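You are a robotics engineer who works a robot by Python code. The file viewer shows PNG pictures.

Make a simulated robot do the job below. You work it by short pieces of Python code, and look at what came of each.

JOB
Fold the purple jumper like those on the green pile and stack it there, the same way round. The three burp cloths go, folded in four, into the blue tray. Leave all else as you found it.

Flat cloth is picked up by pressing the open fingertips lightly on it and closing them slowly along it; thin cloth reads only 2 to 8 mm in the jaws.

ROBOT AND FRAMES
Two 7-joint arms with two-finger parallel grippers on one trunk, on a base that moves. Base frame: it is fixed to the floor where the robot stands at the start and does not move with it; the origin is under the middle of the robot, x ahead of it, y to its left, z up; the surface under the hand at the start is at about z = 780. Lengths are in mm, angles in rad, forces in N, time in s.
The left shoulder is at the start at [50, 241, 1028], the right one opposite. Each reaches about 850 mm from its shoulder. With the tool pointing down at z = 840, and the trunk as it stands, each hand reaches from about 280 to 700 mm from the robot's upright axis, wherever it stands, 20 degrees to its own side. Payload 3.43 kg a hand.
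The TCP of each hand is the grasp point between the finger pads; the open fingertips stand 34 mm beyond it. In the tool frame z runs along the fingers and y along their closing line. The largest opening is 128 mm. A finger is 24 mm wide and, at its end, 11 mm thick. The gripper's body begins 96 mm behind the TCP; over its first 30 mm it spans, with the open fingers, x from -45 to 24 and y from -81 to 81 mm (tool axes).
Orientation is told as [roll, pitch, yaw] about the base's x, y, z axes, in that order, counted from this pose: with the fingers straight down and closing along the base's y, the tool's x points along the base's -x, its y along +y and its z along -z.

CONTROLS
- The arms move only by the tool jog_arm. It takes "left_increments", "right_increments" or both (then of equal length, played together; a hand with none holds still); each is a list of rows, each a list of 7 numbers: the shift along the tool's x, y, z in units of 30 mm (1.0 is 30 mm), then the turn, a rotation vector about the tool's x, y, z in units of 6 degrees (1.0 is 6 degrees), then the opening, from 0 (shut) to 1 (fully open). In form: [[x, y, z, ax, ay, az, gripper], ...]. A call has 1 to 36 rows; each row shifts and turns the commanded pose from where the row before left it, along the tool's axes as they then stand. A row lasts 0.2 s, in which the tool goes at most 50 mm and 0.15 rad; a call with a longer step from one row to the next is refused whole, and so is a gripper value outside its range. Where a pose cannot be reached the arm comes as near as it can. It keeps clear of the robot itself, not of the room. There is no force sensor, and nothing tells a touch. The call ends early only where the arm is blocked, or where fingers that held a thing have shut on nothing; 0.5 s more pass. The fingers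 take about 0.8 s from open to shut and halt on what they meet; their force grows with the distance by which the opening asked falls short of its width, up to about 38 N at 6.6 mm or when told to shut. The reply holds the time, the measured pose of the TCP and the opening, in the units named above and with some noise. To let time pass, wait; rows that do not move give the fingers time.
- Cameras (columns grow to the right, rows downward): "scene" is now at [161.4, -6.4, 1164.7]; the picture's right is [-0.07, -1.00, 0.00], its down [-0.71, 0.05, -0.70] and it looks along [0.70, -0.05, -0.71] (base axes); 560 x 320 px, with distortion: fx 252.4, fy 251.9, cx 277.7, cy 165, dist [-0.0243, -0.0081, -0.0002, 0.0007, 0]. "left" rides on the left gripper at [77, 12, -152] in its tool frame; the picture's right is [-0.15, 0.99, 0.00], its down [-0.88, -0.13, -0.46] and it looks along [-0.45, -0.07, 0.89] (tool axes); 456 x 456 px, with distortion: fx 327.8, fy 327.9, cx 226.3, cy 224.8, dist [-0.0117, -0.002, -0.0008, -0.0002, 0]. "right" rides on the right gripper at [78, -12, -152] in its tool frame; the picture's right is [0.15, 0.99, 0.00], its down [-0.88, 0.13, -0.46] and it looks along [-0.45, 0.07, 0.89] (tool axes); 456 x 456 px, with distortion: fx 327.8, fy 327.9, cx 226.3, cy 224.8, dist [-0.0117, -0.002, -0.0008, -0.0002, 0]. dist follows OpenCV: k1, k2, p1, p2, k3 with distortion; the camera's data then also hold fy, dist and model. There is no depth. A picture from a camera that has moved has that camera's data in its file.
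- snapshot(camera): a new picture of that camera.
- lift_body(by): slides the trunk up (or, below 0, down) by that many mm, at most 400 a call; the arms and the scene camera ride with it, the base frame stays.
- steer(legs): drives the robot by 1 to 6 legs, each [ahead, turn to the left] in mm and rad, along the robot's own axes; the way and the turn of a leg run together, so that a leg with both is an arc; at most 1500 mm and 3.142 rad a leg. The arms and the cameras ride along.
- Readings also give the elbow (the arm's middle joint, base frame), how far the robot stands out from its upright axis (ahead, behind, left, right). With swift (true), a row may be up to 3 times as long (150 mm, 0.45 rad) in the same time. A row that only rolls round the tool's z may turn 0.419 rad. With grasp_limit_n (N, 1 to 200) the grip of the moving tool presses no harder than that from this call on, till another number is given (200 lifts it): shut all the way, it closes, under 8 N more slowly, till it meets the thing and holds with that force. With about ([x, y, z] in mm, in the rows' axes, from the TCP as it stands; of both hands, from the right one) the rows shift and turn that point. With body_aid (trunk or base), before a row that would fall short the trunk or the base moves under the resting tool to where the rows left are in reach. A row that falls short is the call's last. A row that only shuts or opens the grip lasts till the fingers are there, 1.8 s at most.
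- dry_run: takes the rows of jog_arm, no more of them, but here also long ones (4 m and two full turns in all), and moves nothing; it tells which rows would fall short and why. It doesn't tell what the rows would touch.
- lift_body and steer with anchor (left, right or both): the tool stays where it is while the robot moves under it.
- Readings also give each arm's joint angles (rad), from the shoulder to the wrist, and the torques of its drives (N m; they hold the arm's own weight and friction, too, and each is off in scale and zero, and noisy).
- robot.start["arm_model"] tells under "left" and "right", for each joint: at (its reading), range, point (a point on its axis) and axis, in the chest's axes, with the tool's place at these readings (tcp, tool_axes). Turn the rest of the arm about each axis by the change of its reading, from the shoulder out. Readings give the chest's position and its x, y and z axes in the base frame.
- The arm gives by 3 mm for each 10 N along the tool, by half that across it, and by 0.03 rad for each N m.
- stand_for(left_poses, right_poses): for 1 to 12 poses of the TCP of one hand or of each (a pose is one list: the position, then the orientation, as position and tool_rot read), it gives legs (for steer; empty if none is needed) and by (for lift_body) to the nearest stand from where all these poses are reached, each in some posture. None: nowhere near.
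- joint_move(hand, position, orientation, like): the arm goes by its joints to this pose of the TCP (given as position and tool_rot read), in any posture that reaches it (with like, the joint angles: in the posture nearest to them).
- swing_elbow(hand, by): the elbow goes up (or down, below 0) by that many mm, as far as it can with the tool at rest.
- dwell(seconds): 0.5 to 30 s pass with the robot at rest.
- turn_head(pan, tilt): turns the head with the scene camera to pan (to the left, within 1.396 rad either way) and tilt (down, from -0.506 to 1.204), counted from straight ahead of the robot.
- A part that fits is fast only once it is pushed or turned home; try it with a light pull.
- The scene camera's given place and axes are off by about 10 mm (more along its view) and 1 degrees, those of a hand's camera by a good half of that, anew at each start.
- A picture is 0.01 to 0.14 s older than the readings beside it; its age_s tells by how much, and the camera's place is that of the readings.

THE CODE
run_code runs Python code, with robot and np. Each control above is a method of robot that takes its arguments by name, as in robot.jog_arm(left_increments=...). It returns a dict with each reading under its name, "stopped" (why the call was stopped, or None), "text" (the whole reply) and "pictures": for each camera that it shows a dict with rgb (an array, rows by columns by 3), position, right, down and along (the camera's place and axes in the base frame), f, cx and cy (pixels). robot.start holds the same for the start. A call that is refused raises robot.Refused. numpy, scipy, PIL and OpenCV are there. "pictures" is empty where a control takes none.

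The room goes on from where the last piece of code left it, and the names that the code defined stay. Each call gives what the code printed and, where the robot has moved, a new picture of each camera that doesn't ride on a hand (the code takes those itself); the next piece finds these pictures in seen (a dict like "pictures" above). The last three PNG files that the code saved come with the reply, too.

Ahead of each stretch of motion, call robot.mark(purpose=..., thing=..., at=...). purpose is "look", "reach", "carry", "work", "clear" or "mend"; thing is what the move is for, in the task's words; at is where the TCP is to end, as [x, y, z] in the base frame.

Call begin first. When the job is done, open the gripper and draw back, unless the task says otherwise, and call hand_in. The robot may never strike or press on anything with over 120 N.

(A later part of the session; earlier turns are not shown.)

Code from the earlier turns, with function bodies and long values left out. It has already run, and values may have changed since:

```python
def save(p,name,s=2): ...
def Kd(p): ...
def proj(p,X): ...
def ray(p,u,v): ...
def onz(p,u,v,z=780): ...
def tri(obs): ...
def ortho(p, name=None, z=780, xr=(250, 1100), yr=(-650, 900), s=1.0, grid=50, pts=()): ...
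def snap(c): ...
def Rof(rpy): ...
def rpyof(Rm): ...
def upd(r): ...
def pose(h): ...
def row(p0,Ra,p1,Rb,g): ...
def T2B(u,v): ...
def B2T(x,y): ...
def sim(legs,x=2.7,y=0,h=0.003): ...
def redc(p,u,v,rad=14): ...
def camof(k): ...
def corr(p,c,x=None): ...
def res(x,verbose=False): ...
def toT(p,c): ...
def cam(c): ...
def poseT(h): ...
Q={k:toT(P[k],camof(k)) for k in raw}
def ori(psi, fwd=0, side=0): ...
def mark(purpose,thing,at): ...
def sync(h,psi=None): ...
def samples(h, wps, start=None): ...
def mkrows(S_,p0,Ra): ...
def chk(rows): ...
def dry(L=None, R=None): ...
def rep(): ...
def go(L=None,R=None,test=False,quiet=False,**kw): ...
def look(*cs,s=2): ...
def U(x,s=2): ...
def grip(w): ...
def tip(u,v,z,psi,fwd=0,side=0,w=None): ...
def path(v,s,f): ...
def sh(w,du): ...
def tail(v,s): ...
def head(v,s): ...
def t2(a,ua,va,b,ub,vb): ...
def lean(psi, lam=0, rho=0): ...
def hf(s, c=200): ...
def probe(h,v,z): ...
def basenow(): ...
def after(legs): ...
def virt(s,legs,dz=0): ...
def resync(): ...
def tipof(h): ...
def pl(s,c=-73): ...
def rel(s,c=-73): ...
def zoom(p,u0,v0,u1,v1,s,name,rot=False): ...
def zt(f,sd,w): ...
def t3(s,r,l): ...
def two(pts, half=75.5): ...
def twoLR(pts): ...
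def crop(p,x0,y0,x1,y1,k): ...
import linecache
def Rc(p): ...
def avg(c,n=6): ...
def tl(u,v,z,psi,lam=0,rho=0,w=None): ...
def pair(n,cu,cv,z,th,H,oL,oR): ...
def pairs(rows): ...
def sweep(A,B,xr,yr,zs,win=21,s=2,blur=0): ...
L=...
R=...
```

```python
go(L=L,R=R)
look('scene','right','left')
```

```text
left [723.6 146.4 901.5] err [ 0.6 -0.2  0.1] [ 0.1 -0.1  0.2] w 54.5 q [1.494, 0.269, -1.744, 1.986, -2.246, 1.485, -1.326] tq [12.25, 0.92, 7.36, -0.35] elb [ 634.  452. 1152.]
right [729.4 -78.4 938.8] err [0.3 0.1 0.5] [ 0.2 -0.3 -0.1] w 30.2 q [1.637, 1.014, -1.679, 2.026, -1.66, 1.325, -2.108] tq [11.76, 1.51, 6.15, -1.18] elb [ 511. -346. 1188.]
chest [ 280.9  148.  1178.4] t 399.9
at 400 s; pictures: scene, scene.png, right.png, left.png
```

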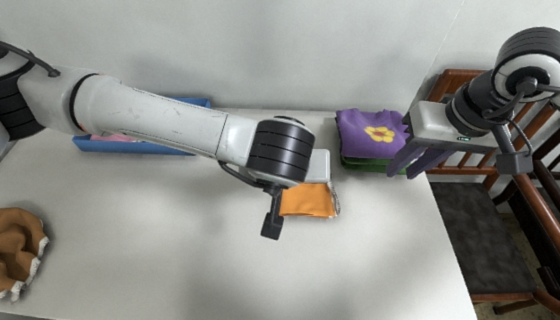

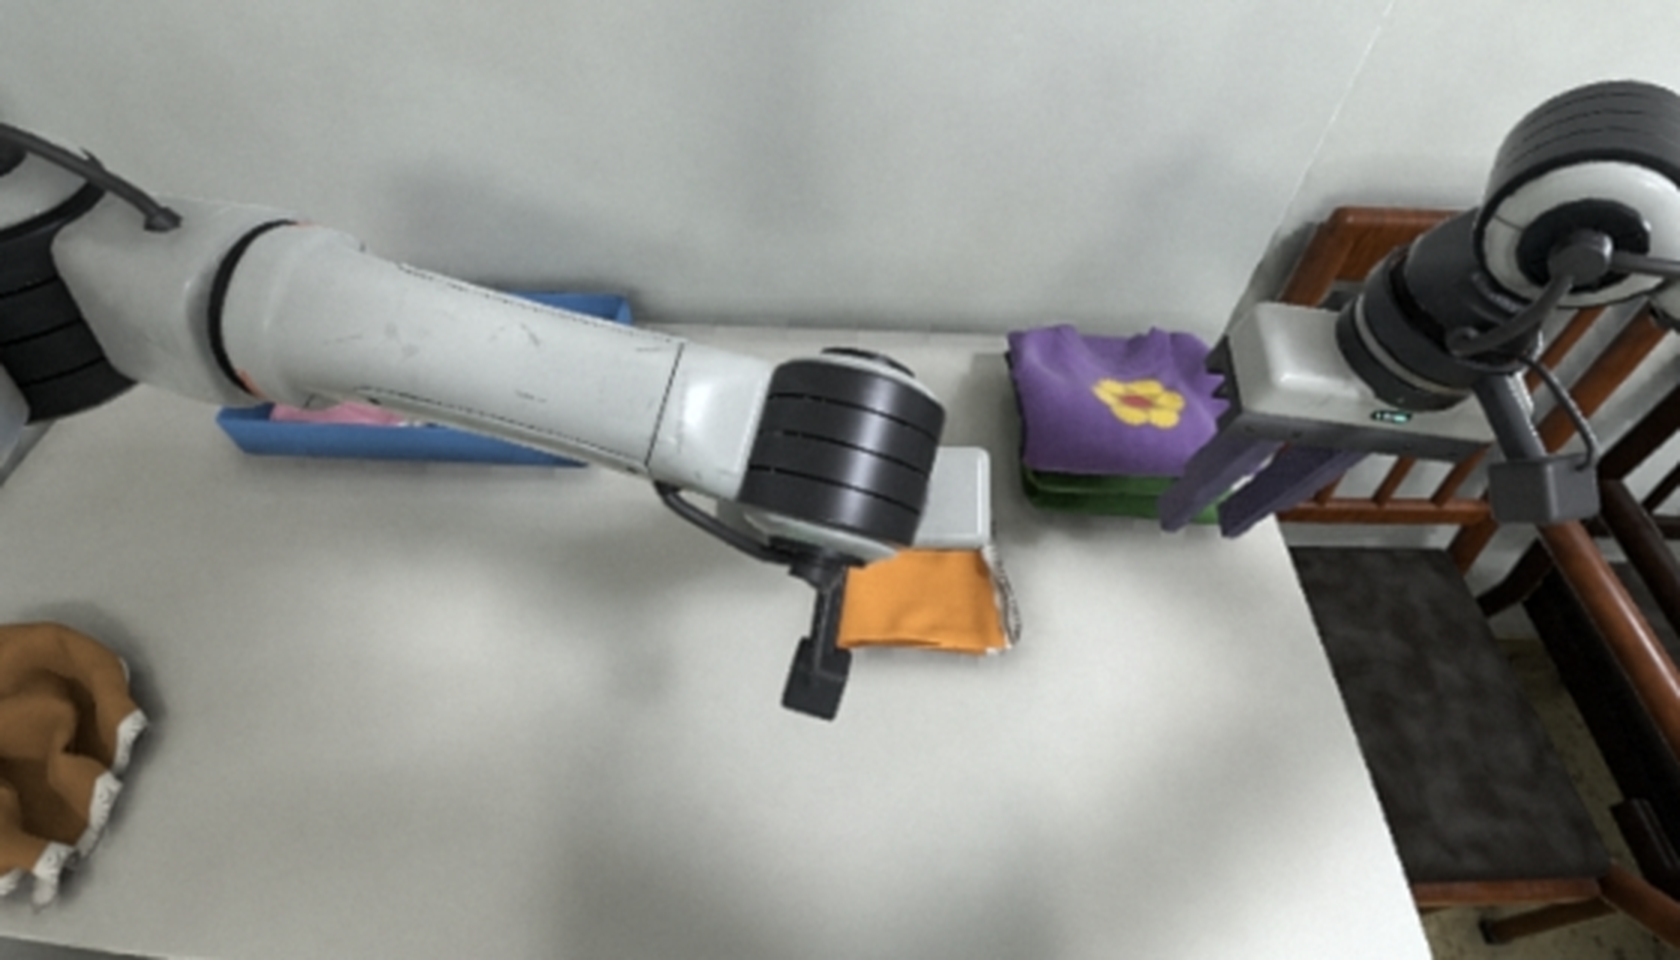

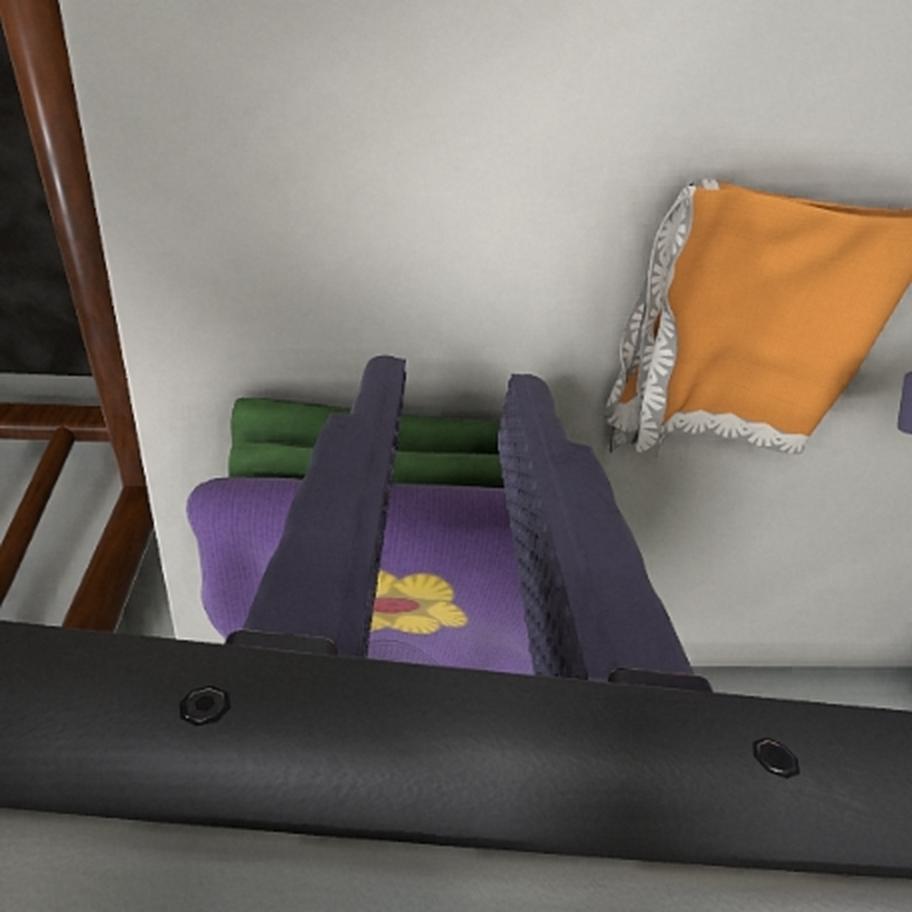

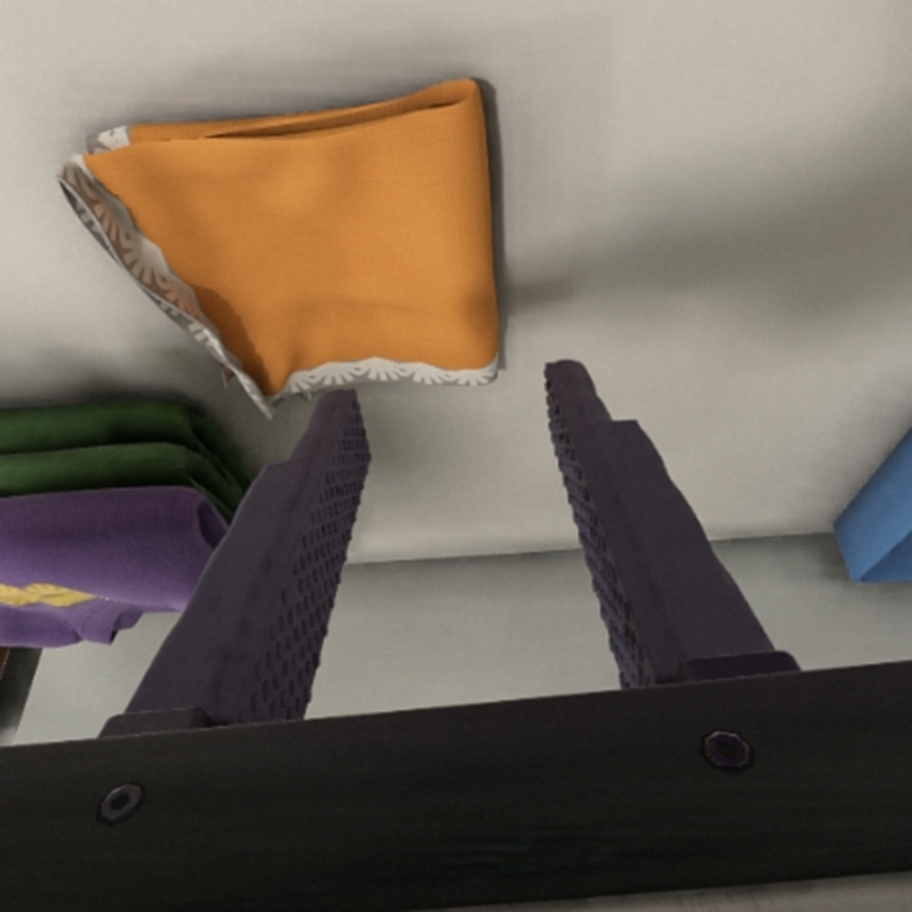

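```python
for nm,c,x,y,z in(('NL','l',476,82,789),('midL','l',494,230,790),('FL','l',497,378,789),('NR','l',96,138,787),('NRtop','l',60,180,805),('FRtop','l',270,415,810),('far','l',400,380,790)):
    print(nm,onz(Q[c],U(x),U(y),z).round(1))
t2('l',497,378,'r',802,452); t2('l',272,416,'r',657,455)
ortho(Q['l'],'ol.png',z=790,xr=(660,860),yr=(-20,220),s=4)
ortho(Q['r'],'or.png',z=790,xr=(660,860),yr=(-20,220),s=4)
```

```text
NL [688.  159.2 789. ]
midL [742.7 160.9 790. ]
FL [831.1 156.4 789. ]
NR [690.7  34.1 787. ]
NRtop [692.6  26.2 805. ]
FRtop [817.2  50.2 810. ]
far [824.7 109.8 790. ]
[829.8 156.7 791.2] [array([0.4, 0.9]), array([-0.3, -0.8])]
[818.4  52.7 813.7] [array([1.5, 3.2]), array([-0.9, -3. ])]
at 400 s; pictures: ol.png, or.png
```

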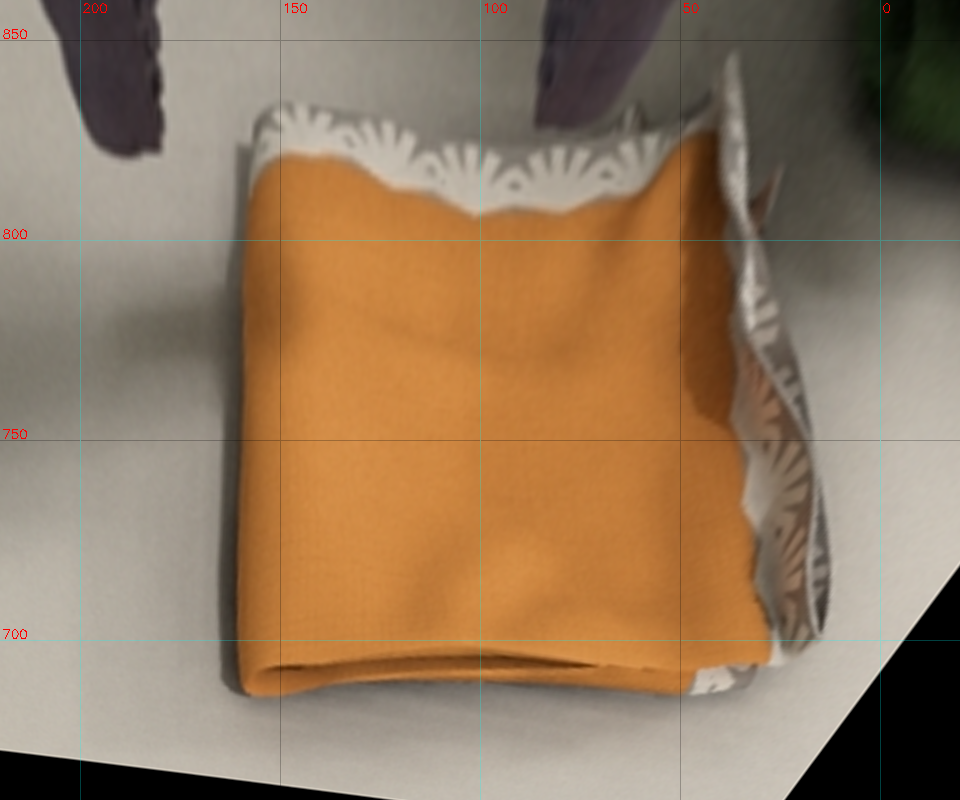

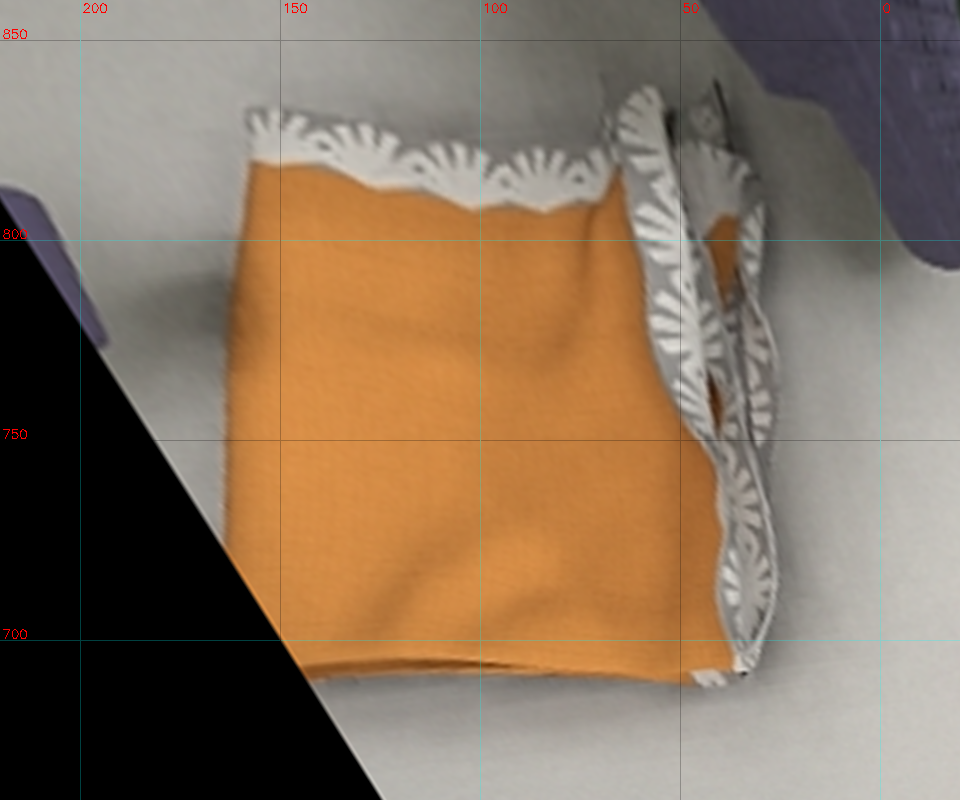

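```python
mark('reach','orange burp cloth',(765,140,789))
z0=zt(30,-4,56)-1.5; z1=zt(30,-4,8)-1.5
L=[(3,tip(761,141,822,0,30,-4,57)),(3,tip(765,140,z0,0,30,-4,57)),(1,tip(765,140,z0,0,30,-4,57)),(8,tip(765,131,z1,0,30,-4,0))]
go(L=L)
look('right','left')
```

```text
left [748.2 133.2 818.3] err [0.2 0.2 1.4] [ 0.4 -0.4  0.3] w 4.5 q [1.353, 0.206, -1.854, 1.777, -2.407, 1.323, -1.335] tq [11.74, 0.23, 6.5, 0.27] elb [ 629.  433. 1107.]
right [729.  -78.  938.9] err [-0.1  0.5  0.6] [ 0.1 -0.1 -0.1] w 30.2 q [1.637, 1.011, -1.679, 2.023, -1.658, 1.326, -2.107] tq [11.84, 1.73, 6.18, -0.9] elb [ 512. -345. 1188.]
chest [ 280.5  148.  1178.5] t 403.7
at 404 s; pictures: scene, right.png, left.png
```

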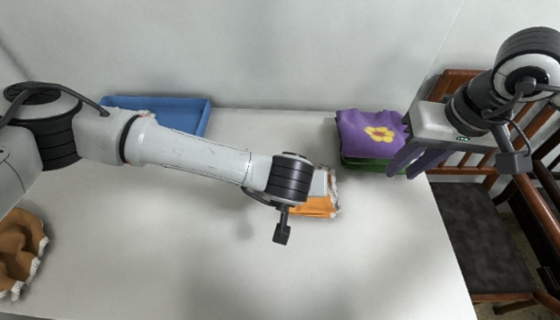

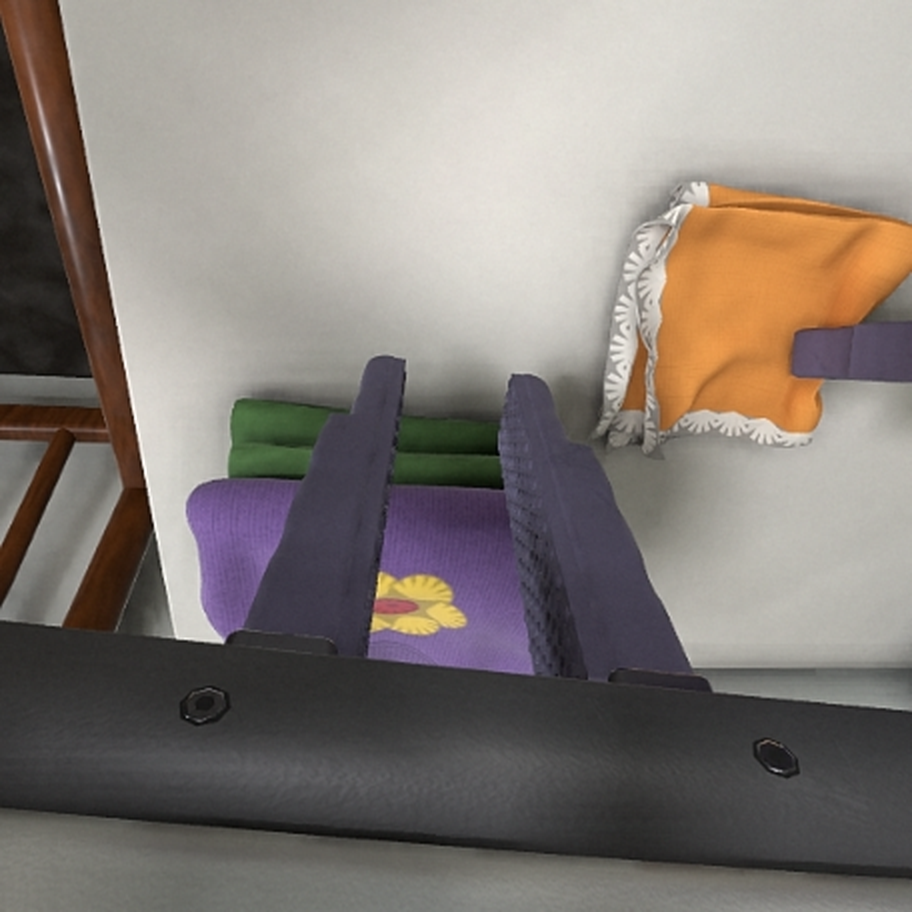

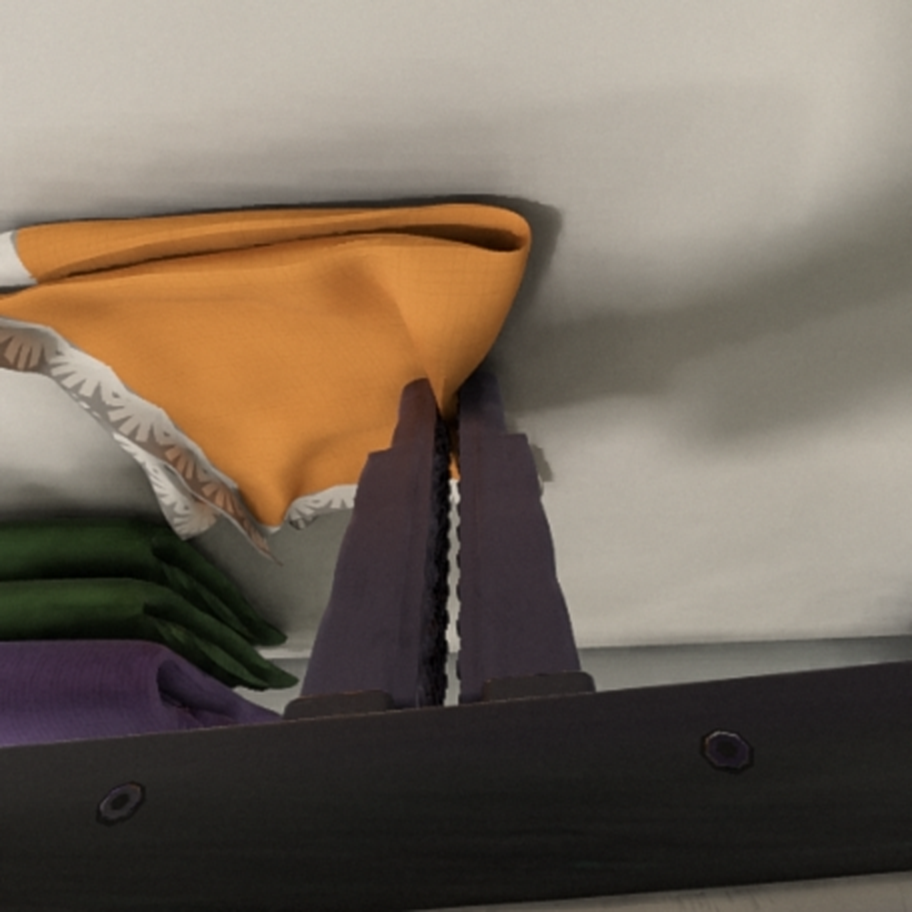

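```python
p=avg('left',8); zoom(p,150,90,300,260,6,'zl.png')
p=avg('right',8); zoom(p,290,80,456,240,6,'zr.png')
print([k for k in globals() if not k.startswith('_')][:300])
```

```text
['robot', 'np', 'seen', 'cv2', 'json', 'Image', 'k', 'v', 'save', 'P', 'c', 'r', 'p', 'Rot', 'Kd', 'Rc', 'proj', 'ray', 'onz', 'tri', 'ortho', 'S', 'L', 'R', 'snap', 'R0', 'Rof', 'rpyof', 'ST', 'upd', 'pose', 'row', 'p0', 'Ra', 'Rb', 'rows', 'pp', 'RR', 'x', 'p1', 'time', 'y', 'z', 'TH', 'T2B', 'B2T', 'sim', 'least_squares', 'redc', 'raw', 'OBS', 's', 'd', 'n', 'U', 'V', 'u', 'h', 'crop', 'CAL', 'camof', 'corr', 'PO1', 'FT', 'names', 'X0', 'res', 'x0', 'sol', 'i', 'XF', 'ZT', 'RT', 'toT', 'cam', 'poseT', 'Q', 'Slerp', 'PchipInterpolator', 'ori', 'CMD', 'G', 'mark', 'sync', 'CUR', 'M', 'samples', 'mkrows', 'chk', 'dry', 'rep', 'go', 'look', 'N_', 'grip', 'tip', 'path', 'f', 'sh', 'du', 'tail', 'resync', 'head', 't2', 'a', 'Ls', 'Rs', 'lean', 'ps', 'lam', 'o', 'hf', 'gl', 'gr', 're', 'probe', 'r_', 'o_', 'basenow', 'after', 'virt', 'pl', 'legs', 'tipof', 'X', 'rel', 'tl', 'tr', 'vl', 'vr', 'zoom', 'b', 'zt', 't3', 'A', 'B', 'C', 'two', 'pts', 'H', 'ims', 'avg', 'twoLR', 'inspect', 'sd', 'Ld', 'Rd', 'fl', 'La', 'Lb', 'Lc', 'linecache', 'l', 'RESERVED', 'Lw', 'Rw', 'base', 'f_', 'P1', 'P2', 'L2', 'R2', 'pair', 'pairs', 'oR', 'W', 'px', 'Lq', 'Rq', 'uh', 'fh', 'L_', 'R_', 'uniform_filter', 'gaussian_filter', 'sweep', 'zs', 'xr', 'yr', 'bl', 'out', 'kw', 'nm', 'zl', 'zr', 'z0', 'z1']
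at 404 s; pictures: zl.png, zr.png
```

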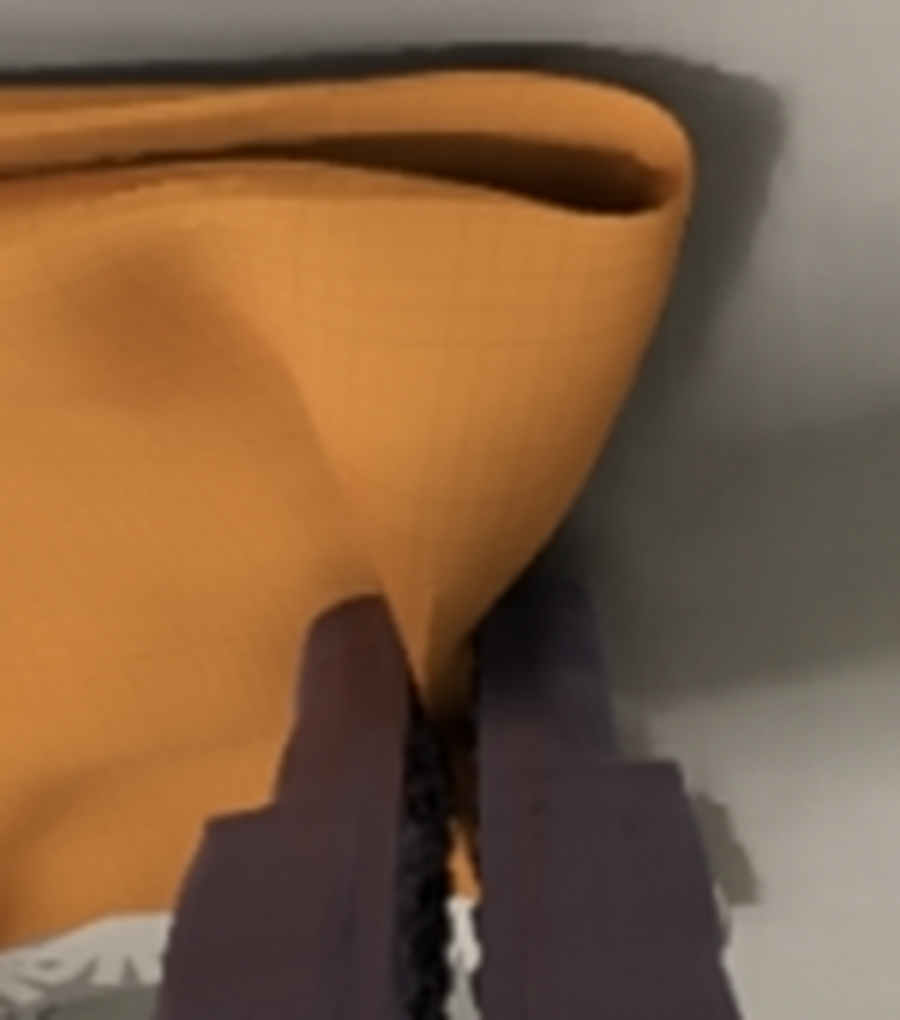

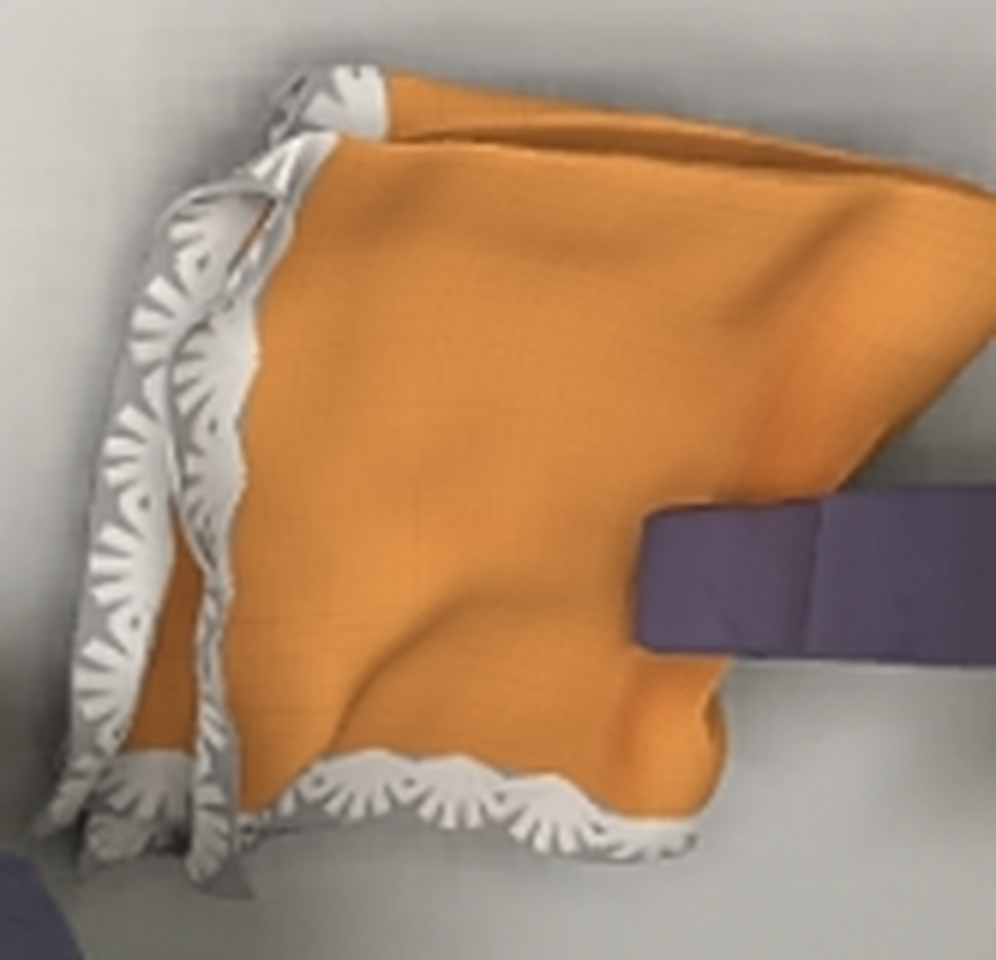

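```python
ks=[k for k in linecache.cache if not k.startswith('/')]
print(len(ks),ks[-3:])
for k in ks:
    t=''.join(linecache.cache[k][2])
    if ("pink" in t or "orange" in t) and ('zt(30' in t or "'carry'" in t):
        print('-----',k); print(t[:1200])
```

```text
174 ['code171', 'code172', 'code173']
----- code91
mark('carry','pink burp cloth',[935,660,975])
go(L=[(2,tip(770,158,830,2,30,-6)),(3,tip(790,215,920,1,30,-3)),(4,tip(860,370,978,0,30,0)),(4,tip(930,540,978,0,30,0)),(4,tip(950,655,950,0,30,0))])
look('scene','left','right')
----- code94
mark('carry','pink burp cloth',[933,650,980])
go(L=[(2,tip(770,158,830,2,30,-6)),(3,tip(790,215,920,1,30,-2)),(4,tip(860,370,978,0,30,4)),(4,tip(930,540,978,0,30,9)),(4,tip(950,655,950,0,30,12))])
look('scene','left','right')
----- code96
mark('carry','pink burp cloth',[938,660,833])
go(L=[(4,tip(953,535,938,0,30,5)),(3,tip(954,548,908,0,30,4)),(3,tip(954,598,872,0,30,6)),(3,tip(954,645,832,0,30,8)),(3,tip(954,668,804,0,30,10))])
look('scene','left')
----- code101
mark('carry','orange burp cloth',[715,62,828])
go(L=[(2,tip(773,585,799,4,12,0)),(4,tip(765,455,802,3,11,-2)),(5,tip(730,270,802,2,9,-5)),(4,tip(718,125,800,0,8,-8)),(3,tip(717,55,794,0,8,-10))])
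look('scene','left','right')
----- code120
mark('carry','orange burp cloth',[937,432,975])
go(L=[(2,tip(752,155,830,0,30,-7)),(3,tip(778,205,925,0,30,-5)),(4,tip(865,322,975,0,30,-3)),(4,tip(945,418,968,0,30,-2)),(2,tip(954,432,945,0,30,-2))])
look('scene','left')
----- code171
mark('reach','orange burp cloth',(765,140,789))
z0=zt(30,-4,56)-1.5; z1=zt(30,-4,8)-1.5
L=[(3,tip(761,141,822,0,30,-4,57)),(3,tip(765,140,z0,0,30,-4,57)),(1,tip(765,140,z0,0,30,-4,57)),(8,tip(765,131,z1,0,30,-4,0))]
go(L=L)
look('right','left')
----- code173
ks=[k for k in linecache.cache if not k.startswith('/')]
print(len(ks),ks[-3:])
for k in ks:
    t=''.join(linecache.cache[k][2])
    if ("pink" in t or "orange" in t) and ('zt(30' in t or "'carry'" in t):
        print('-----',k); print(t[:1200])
at 404 s; pictures: none, as the robot has not moved
```

```python
mark('mend','orange burp cloth',(765,136,787))
L=[(2,tip(765,134,792,0,30,-3,22)),(3,tip(765,136,797,0,30,-1.5,48)),(3,tip(765,136,786.5,0,30,-1.5,48))]
go(L=L)
look('right','left')
```

```text
left [748.4 136.7 817.6] err [ 0.4 -0.   1.7] [ 0.  -0.1  0.2] w 47.5 q [1.361, 0.192, -1.862, 1.763, -2.386, 1.346, -1.353] tq [11.77, 1.33, 5.91, 0.54] elb [ 631.  429. 1109.]
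right [729. -78. 939.] err [-0.1  0.5  0.7] [ 0.1 -0.1 -0.1] w 30.2 q [1.637, 1.011, -1.679, 2.023, -1.658, 1.326, -2.107] tq [11.72, 1.88, 6.11, -0.97] elb [ 512. -345. 1188.]
chest [ 280.4  148.1 1178.5] t 405.6
at 406 s; pictures: scene, right.png, left.png
```

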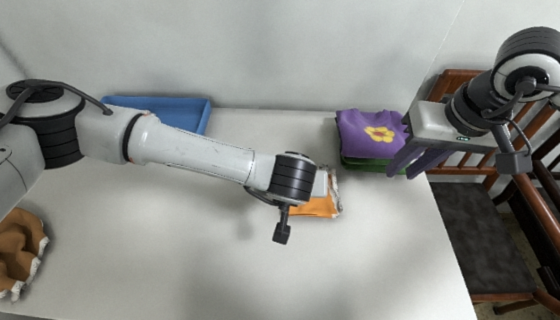

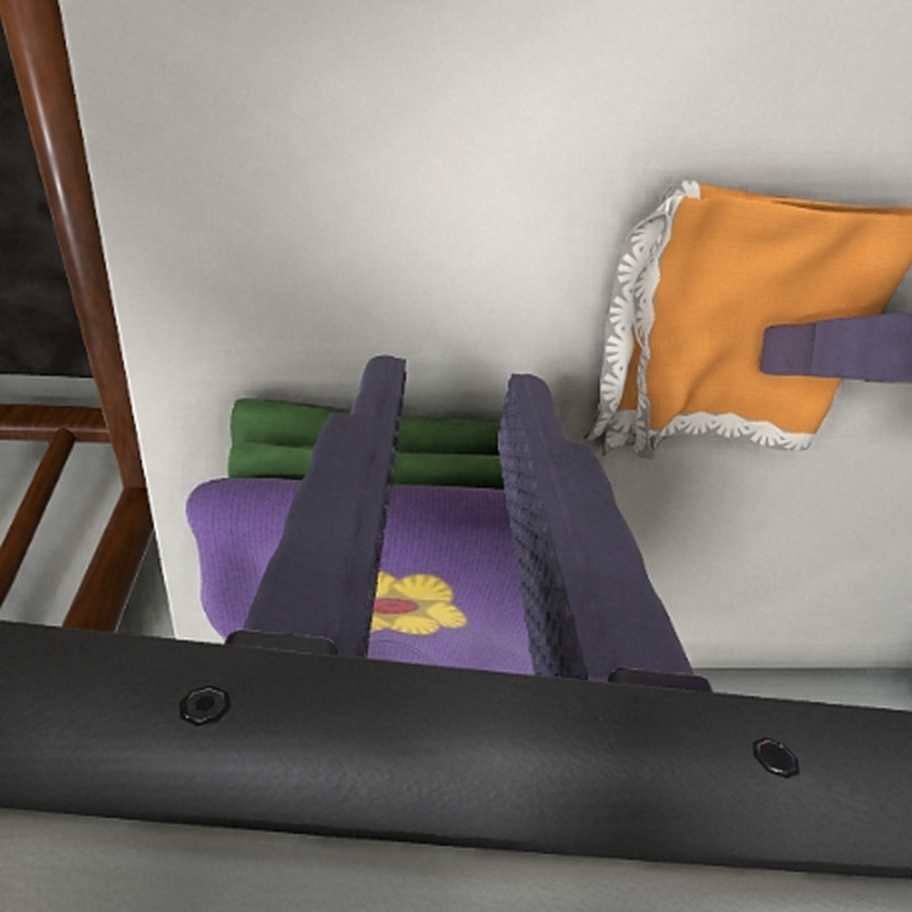

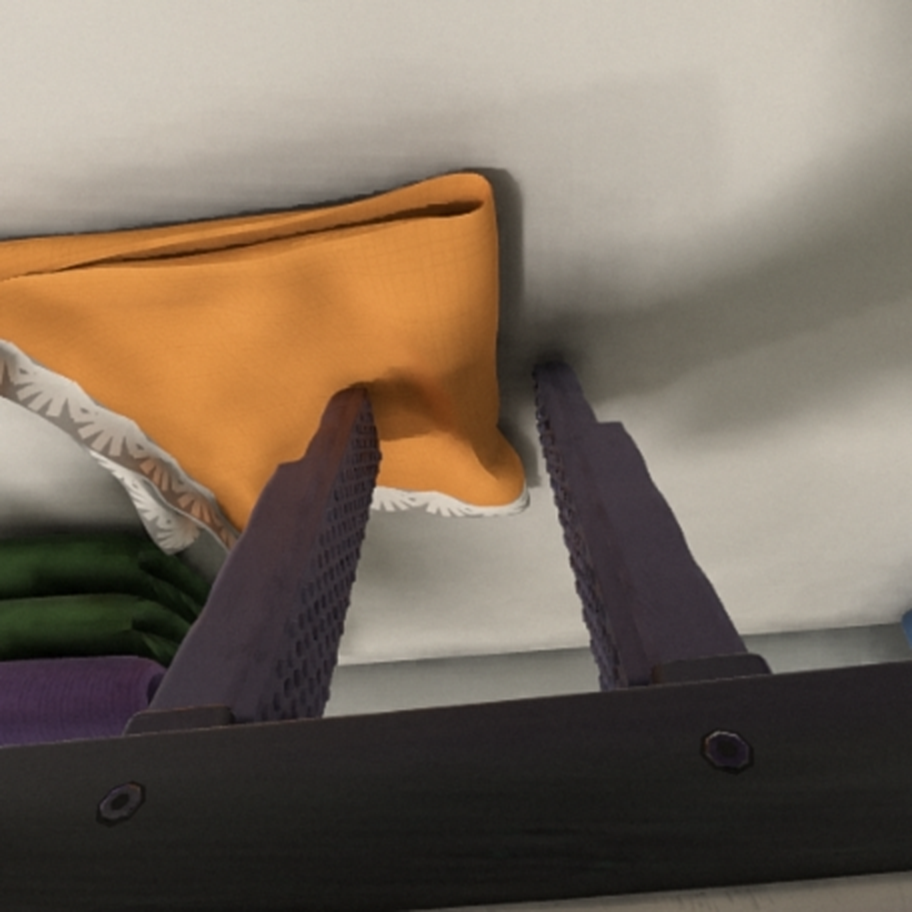

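```python
import copy
def scoop(u,vin,w0,w1,z0,z1,fwd,side,n):
    out=[]
    for i in range(1,n+1):
        w=w0+(w1-w0)*i/n
        out.append((1,tip(u,vin+w/2+2*i/n,z0+(z1-z0)*i/n,0,fwd,side,w)))
    return out
L=scoop(765,112,48,6,786.3,786.0,30,-1,7)+[(1,tip(765,116,786,0,30,-1,0))]
go(L=L)
look('right','left')
```

```text
left [749.  117.2 818.5] err [1.  0.7 3.1] [ 0.2 -0.1  0.3] w 6.0 q [1.358, 0.122, -1.854, 1.702, -2.367, 1.365, -1.358] tq [10.54, 0.12, 5.96, 0.85] elb [ 633.  408. 1107.]
right [728.9 -77.9 939.1] err [-0.2  0.6  0.8] [ 0.1 -0.1 -0.1] w 30.2 q [1.637, 1.011, -1.679, 2.023, -1.658, 1.326, -2.107] tq [12.03, 1.83, 6.3, -1.07] elb [ 512. -345. 1188.]
chest [ 280.3  148.2 1178.4] t 412.4
at 412 s; pictures: scene, right.png, left.png
```

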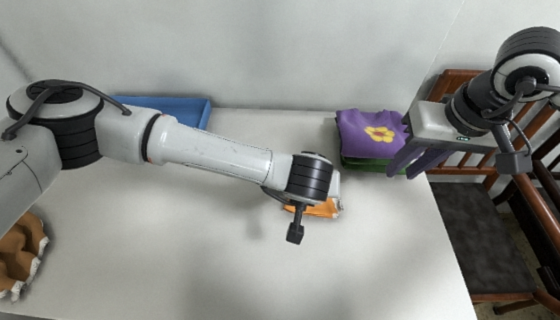

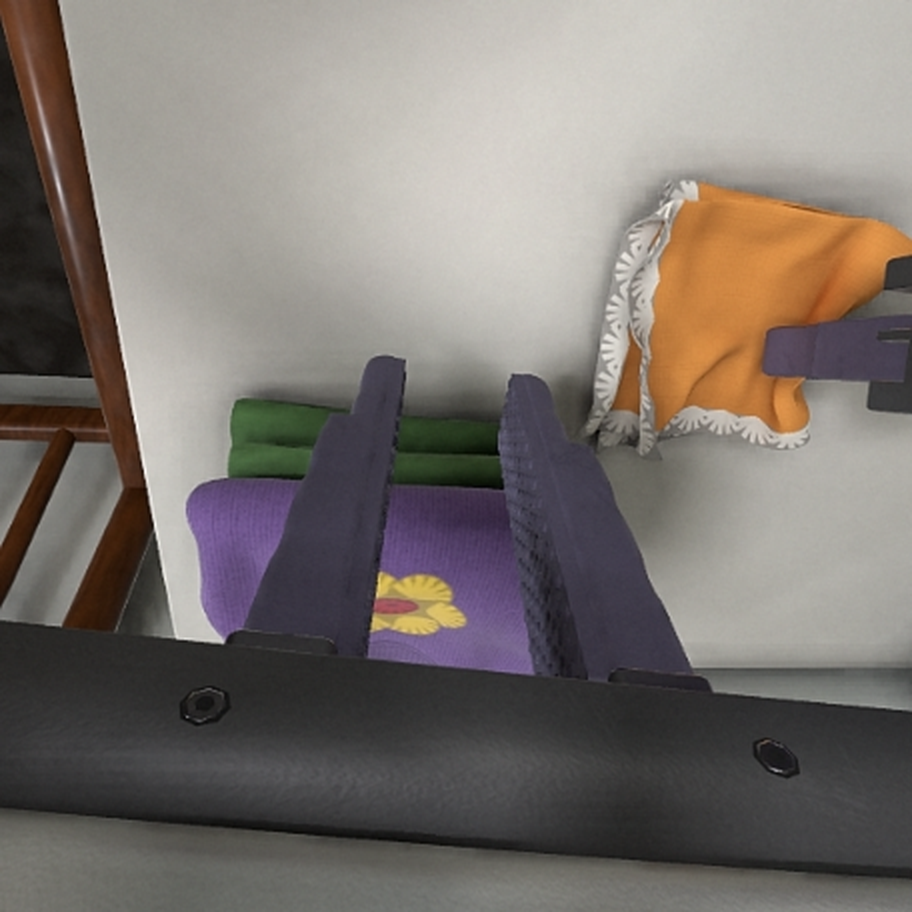

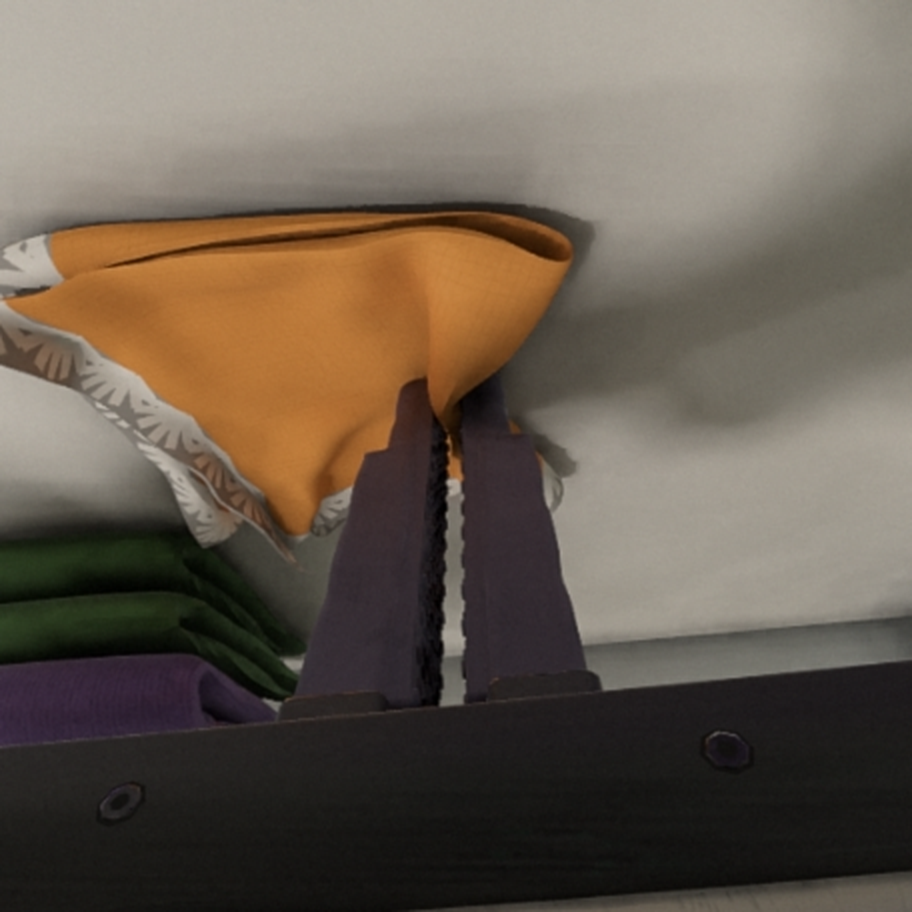

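```python
mark('carry','orange burp cloth',(954,432,975))
go(L=[(2,tip(765,116,815,0,30,-2)),(3,tip(770,128,875,0,30,-3)),(3,tip(782,165,918,0,30,-3))])
look('scene','right','left')
```

```text
left [765.1 166.4 948.1] err [ 0.1 -0.2  0.7] [ 0.2 -0.1  0.1] w 3.5 q [1.567, 0.346, -1.655, 1.923, -2.133, 1.468, -1.497] tq [14.0, 0.84, 7.47, -1.11] elb [ 629.  475. 1176.]
right [729.2 -78.1 938.8] err [0.1 0.4 0.5] [ 0.1 -0.1 -0.1] w 30.2 q [1.635, 1.011, -1.679, 2.023, -1.66, 1.325, -2.107] tq [12.29, 1.55, 6.11, -0.85] elb [ 511. -346. 1189.]
chest [ 280.7  148.1 1179. ] t 414.5
at 416 s; pictures: scene, scene.png, right.png, left.png
```

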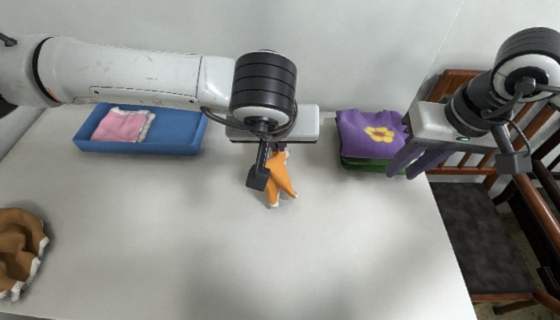

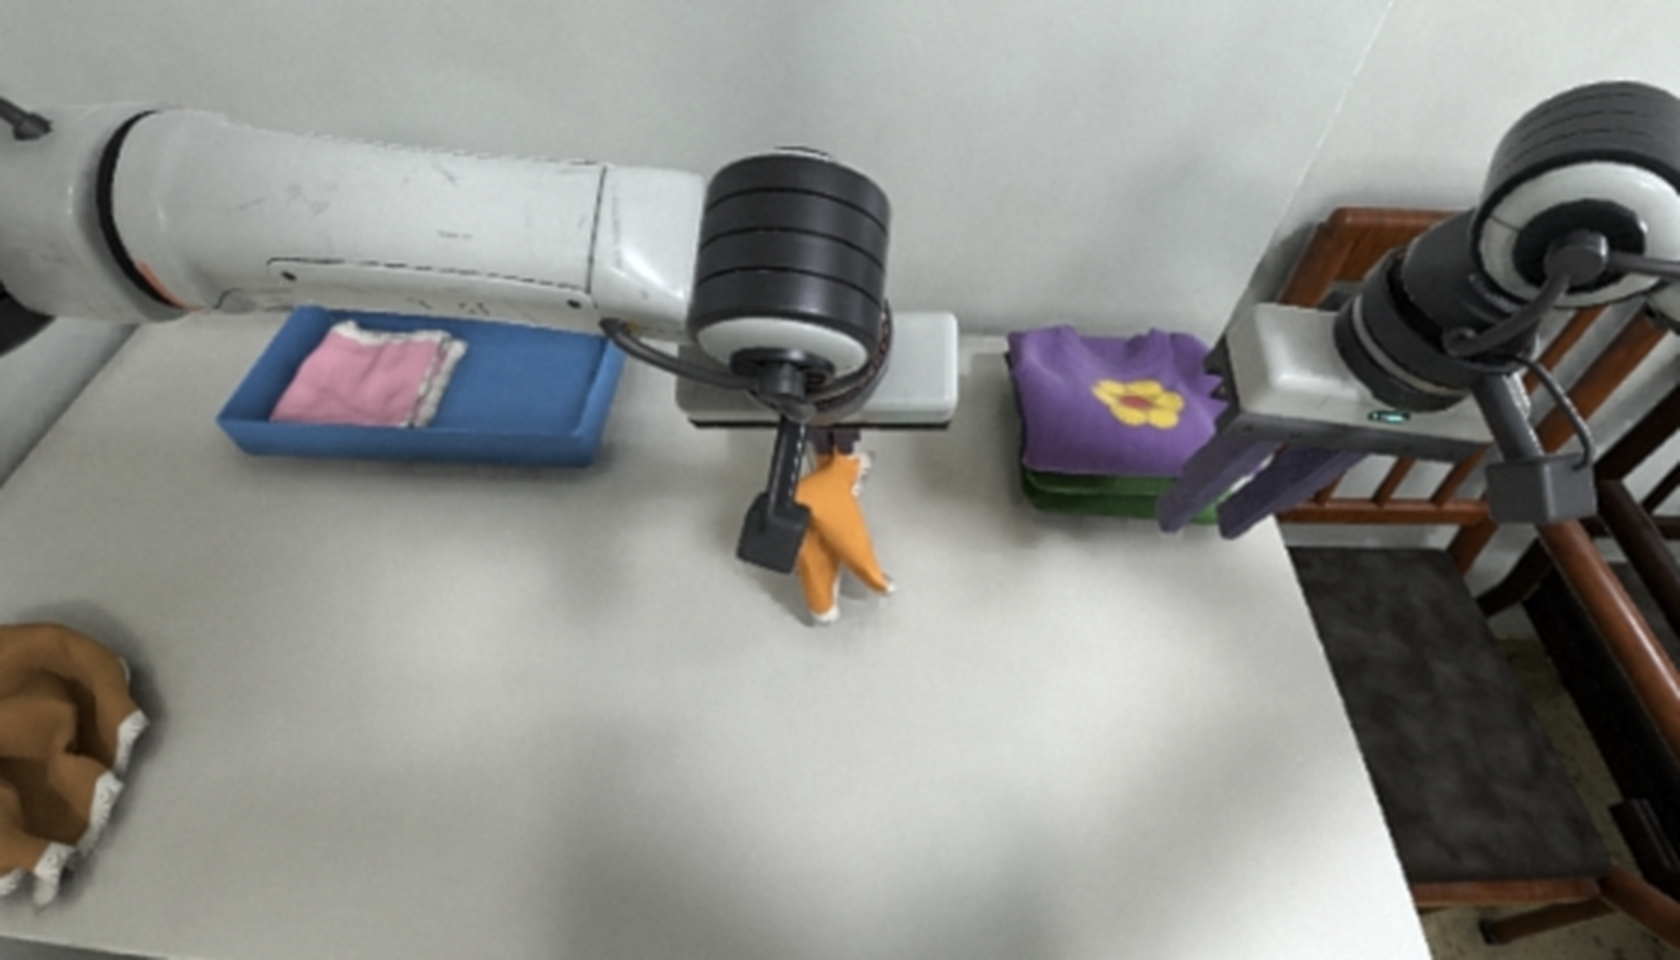

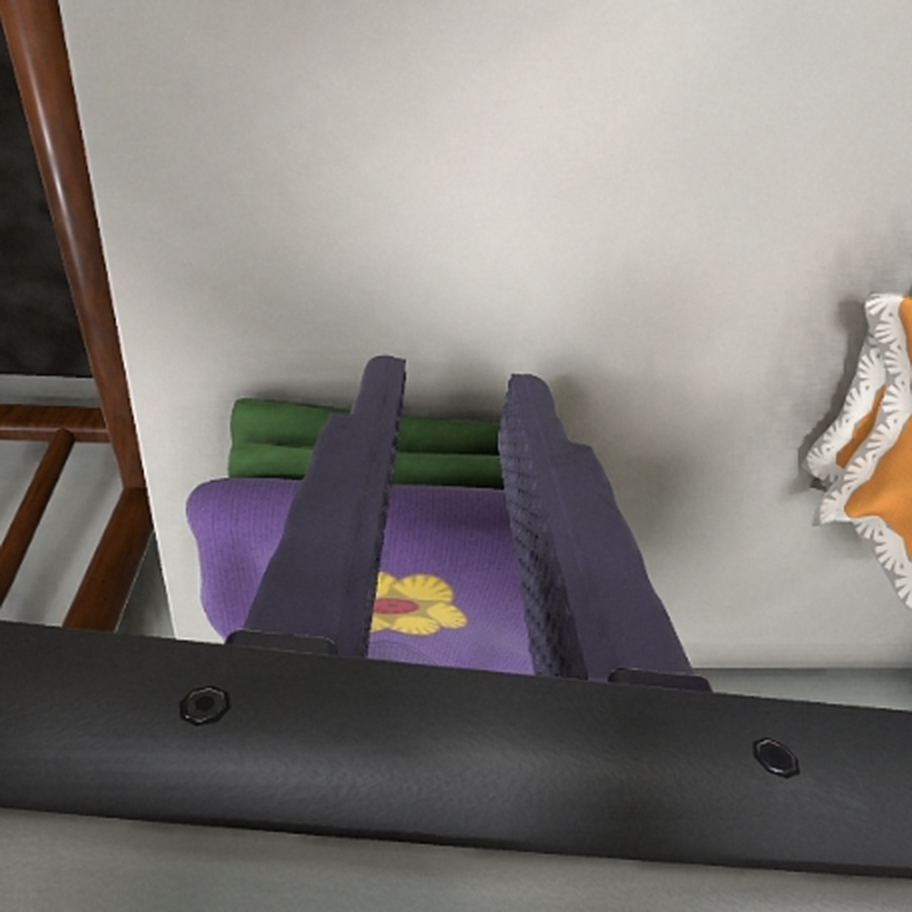

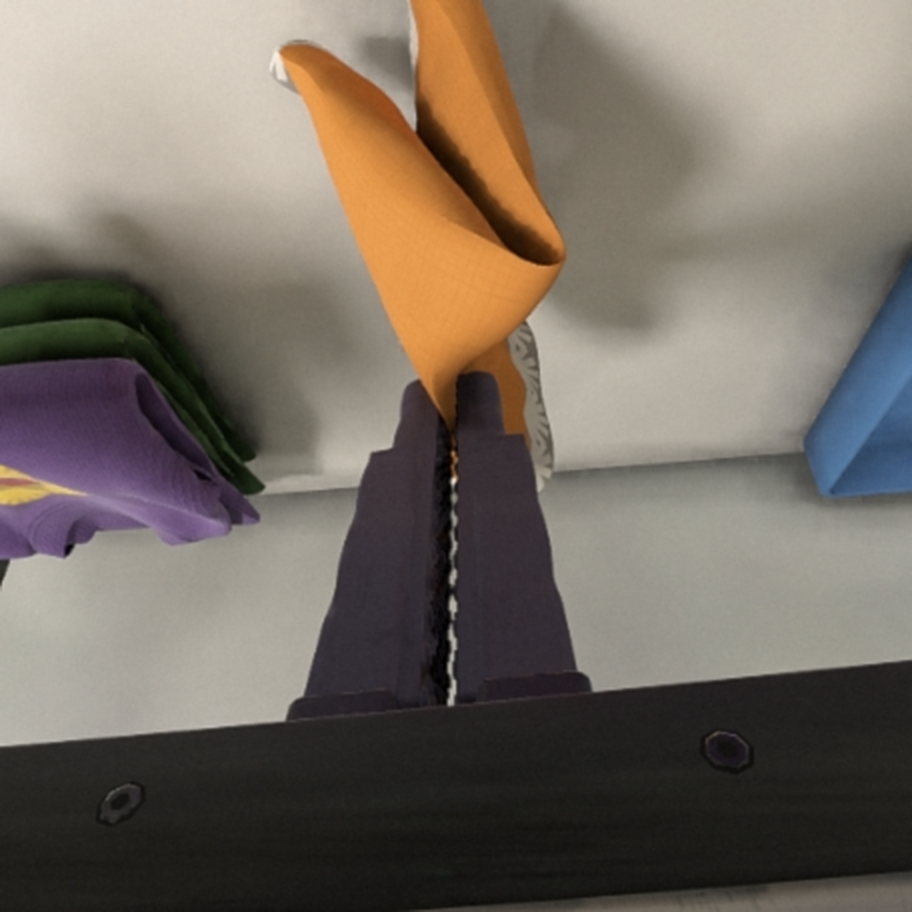

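```python
p=avg('scene',10); zoom(p,235,130,320,220,11,'zs.png')
p=avg('right',8); zoom(p,370,120,456,330,5,'zr.png')
p=avg('left',8); zoom(p,110,0,330,260,4,'zl.png')
t2('s',890,590,'l',275,70)
t2('s',822,622,'r',868,295)
t2('s',868,455,'r',822,520)
rep()
```

```text
[716.7 120.7 833.4] [array([ 0.4, -0.9]), array([ 0.6, -3.9])]
[737.5 173.3 753.1] [array([-0.4, -3.2]), array([ 0.2, -7.2])]
[832.5 140.3 846. ] [array([ 0. , -0.4]), array([ 0. , -0.9])]
left [765.1 166.4 948.1] err [ 0.1 -0.2  0.7] [ 0.2 -0.1  0.1] w 3.5 q [1.567, 0.346, -1.655, 1.923, -2.133, 1.468, -1.497] tq [14.0, 0.84, 7.47, -1.11] elb [ 629.  475. 1176.]
right [729.2 -78.1 938.8] err [0.1 0.4 0.5] [ 0.1 -0.1 -0.1] w 30.2 q [1.635, 1.011, -1.679, 2.023, -1.66, 1.325, -2.107] tq [12.29, 1.55, 6.11, -0.85] elb [ 511. -346. 1189.]
chest [ 280.7  148.1 1179. ] t 414.5
at 417 s; pictures: zs.png, zr.png, zl.png
```

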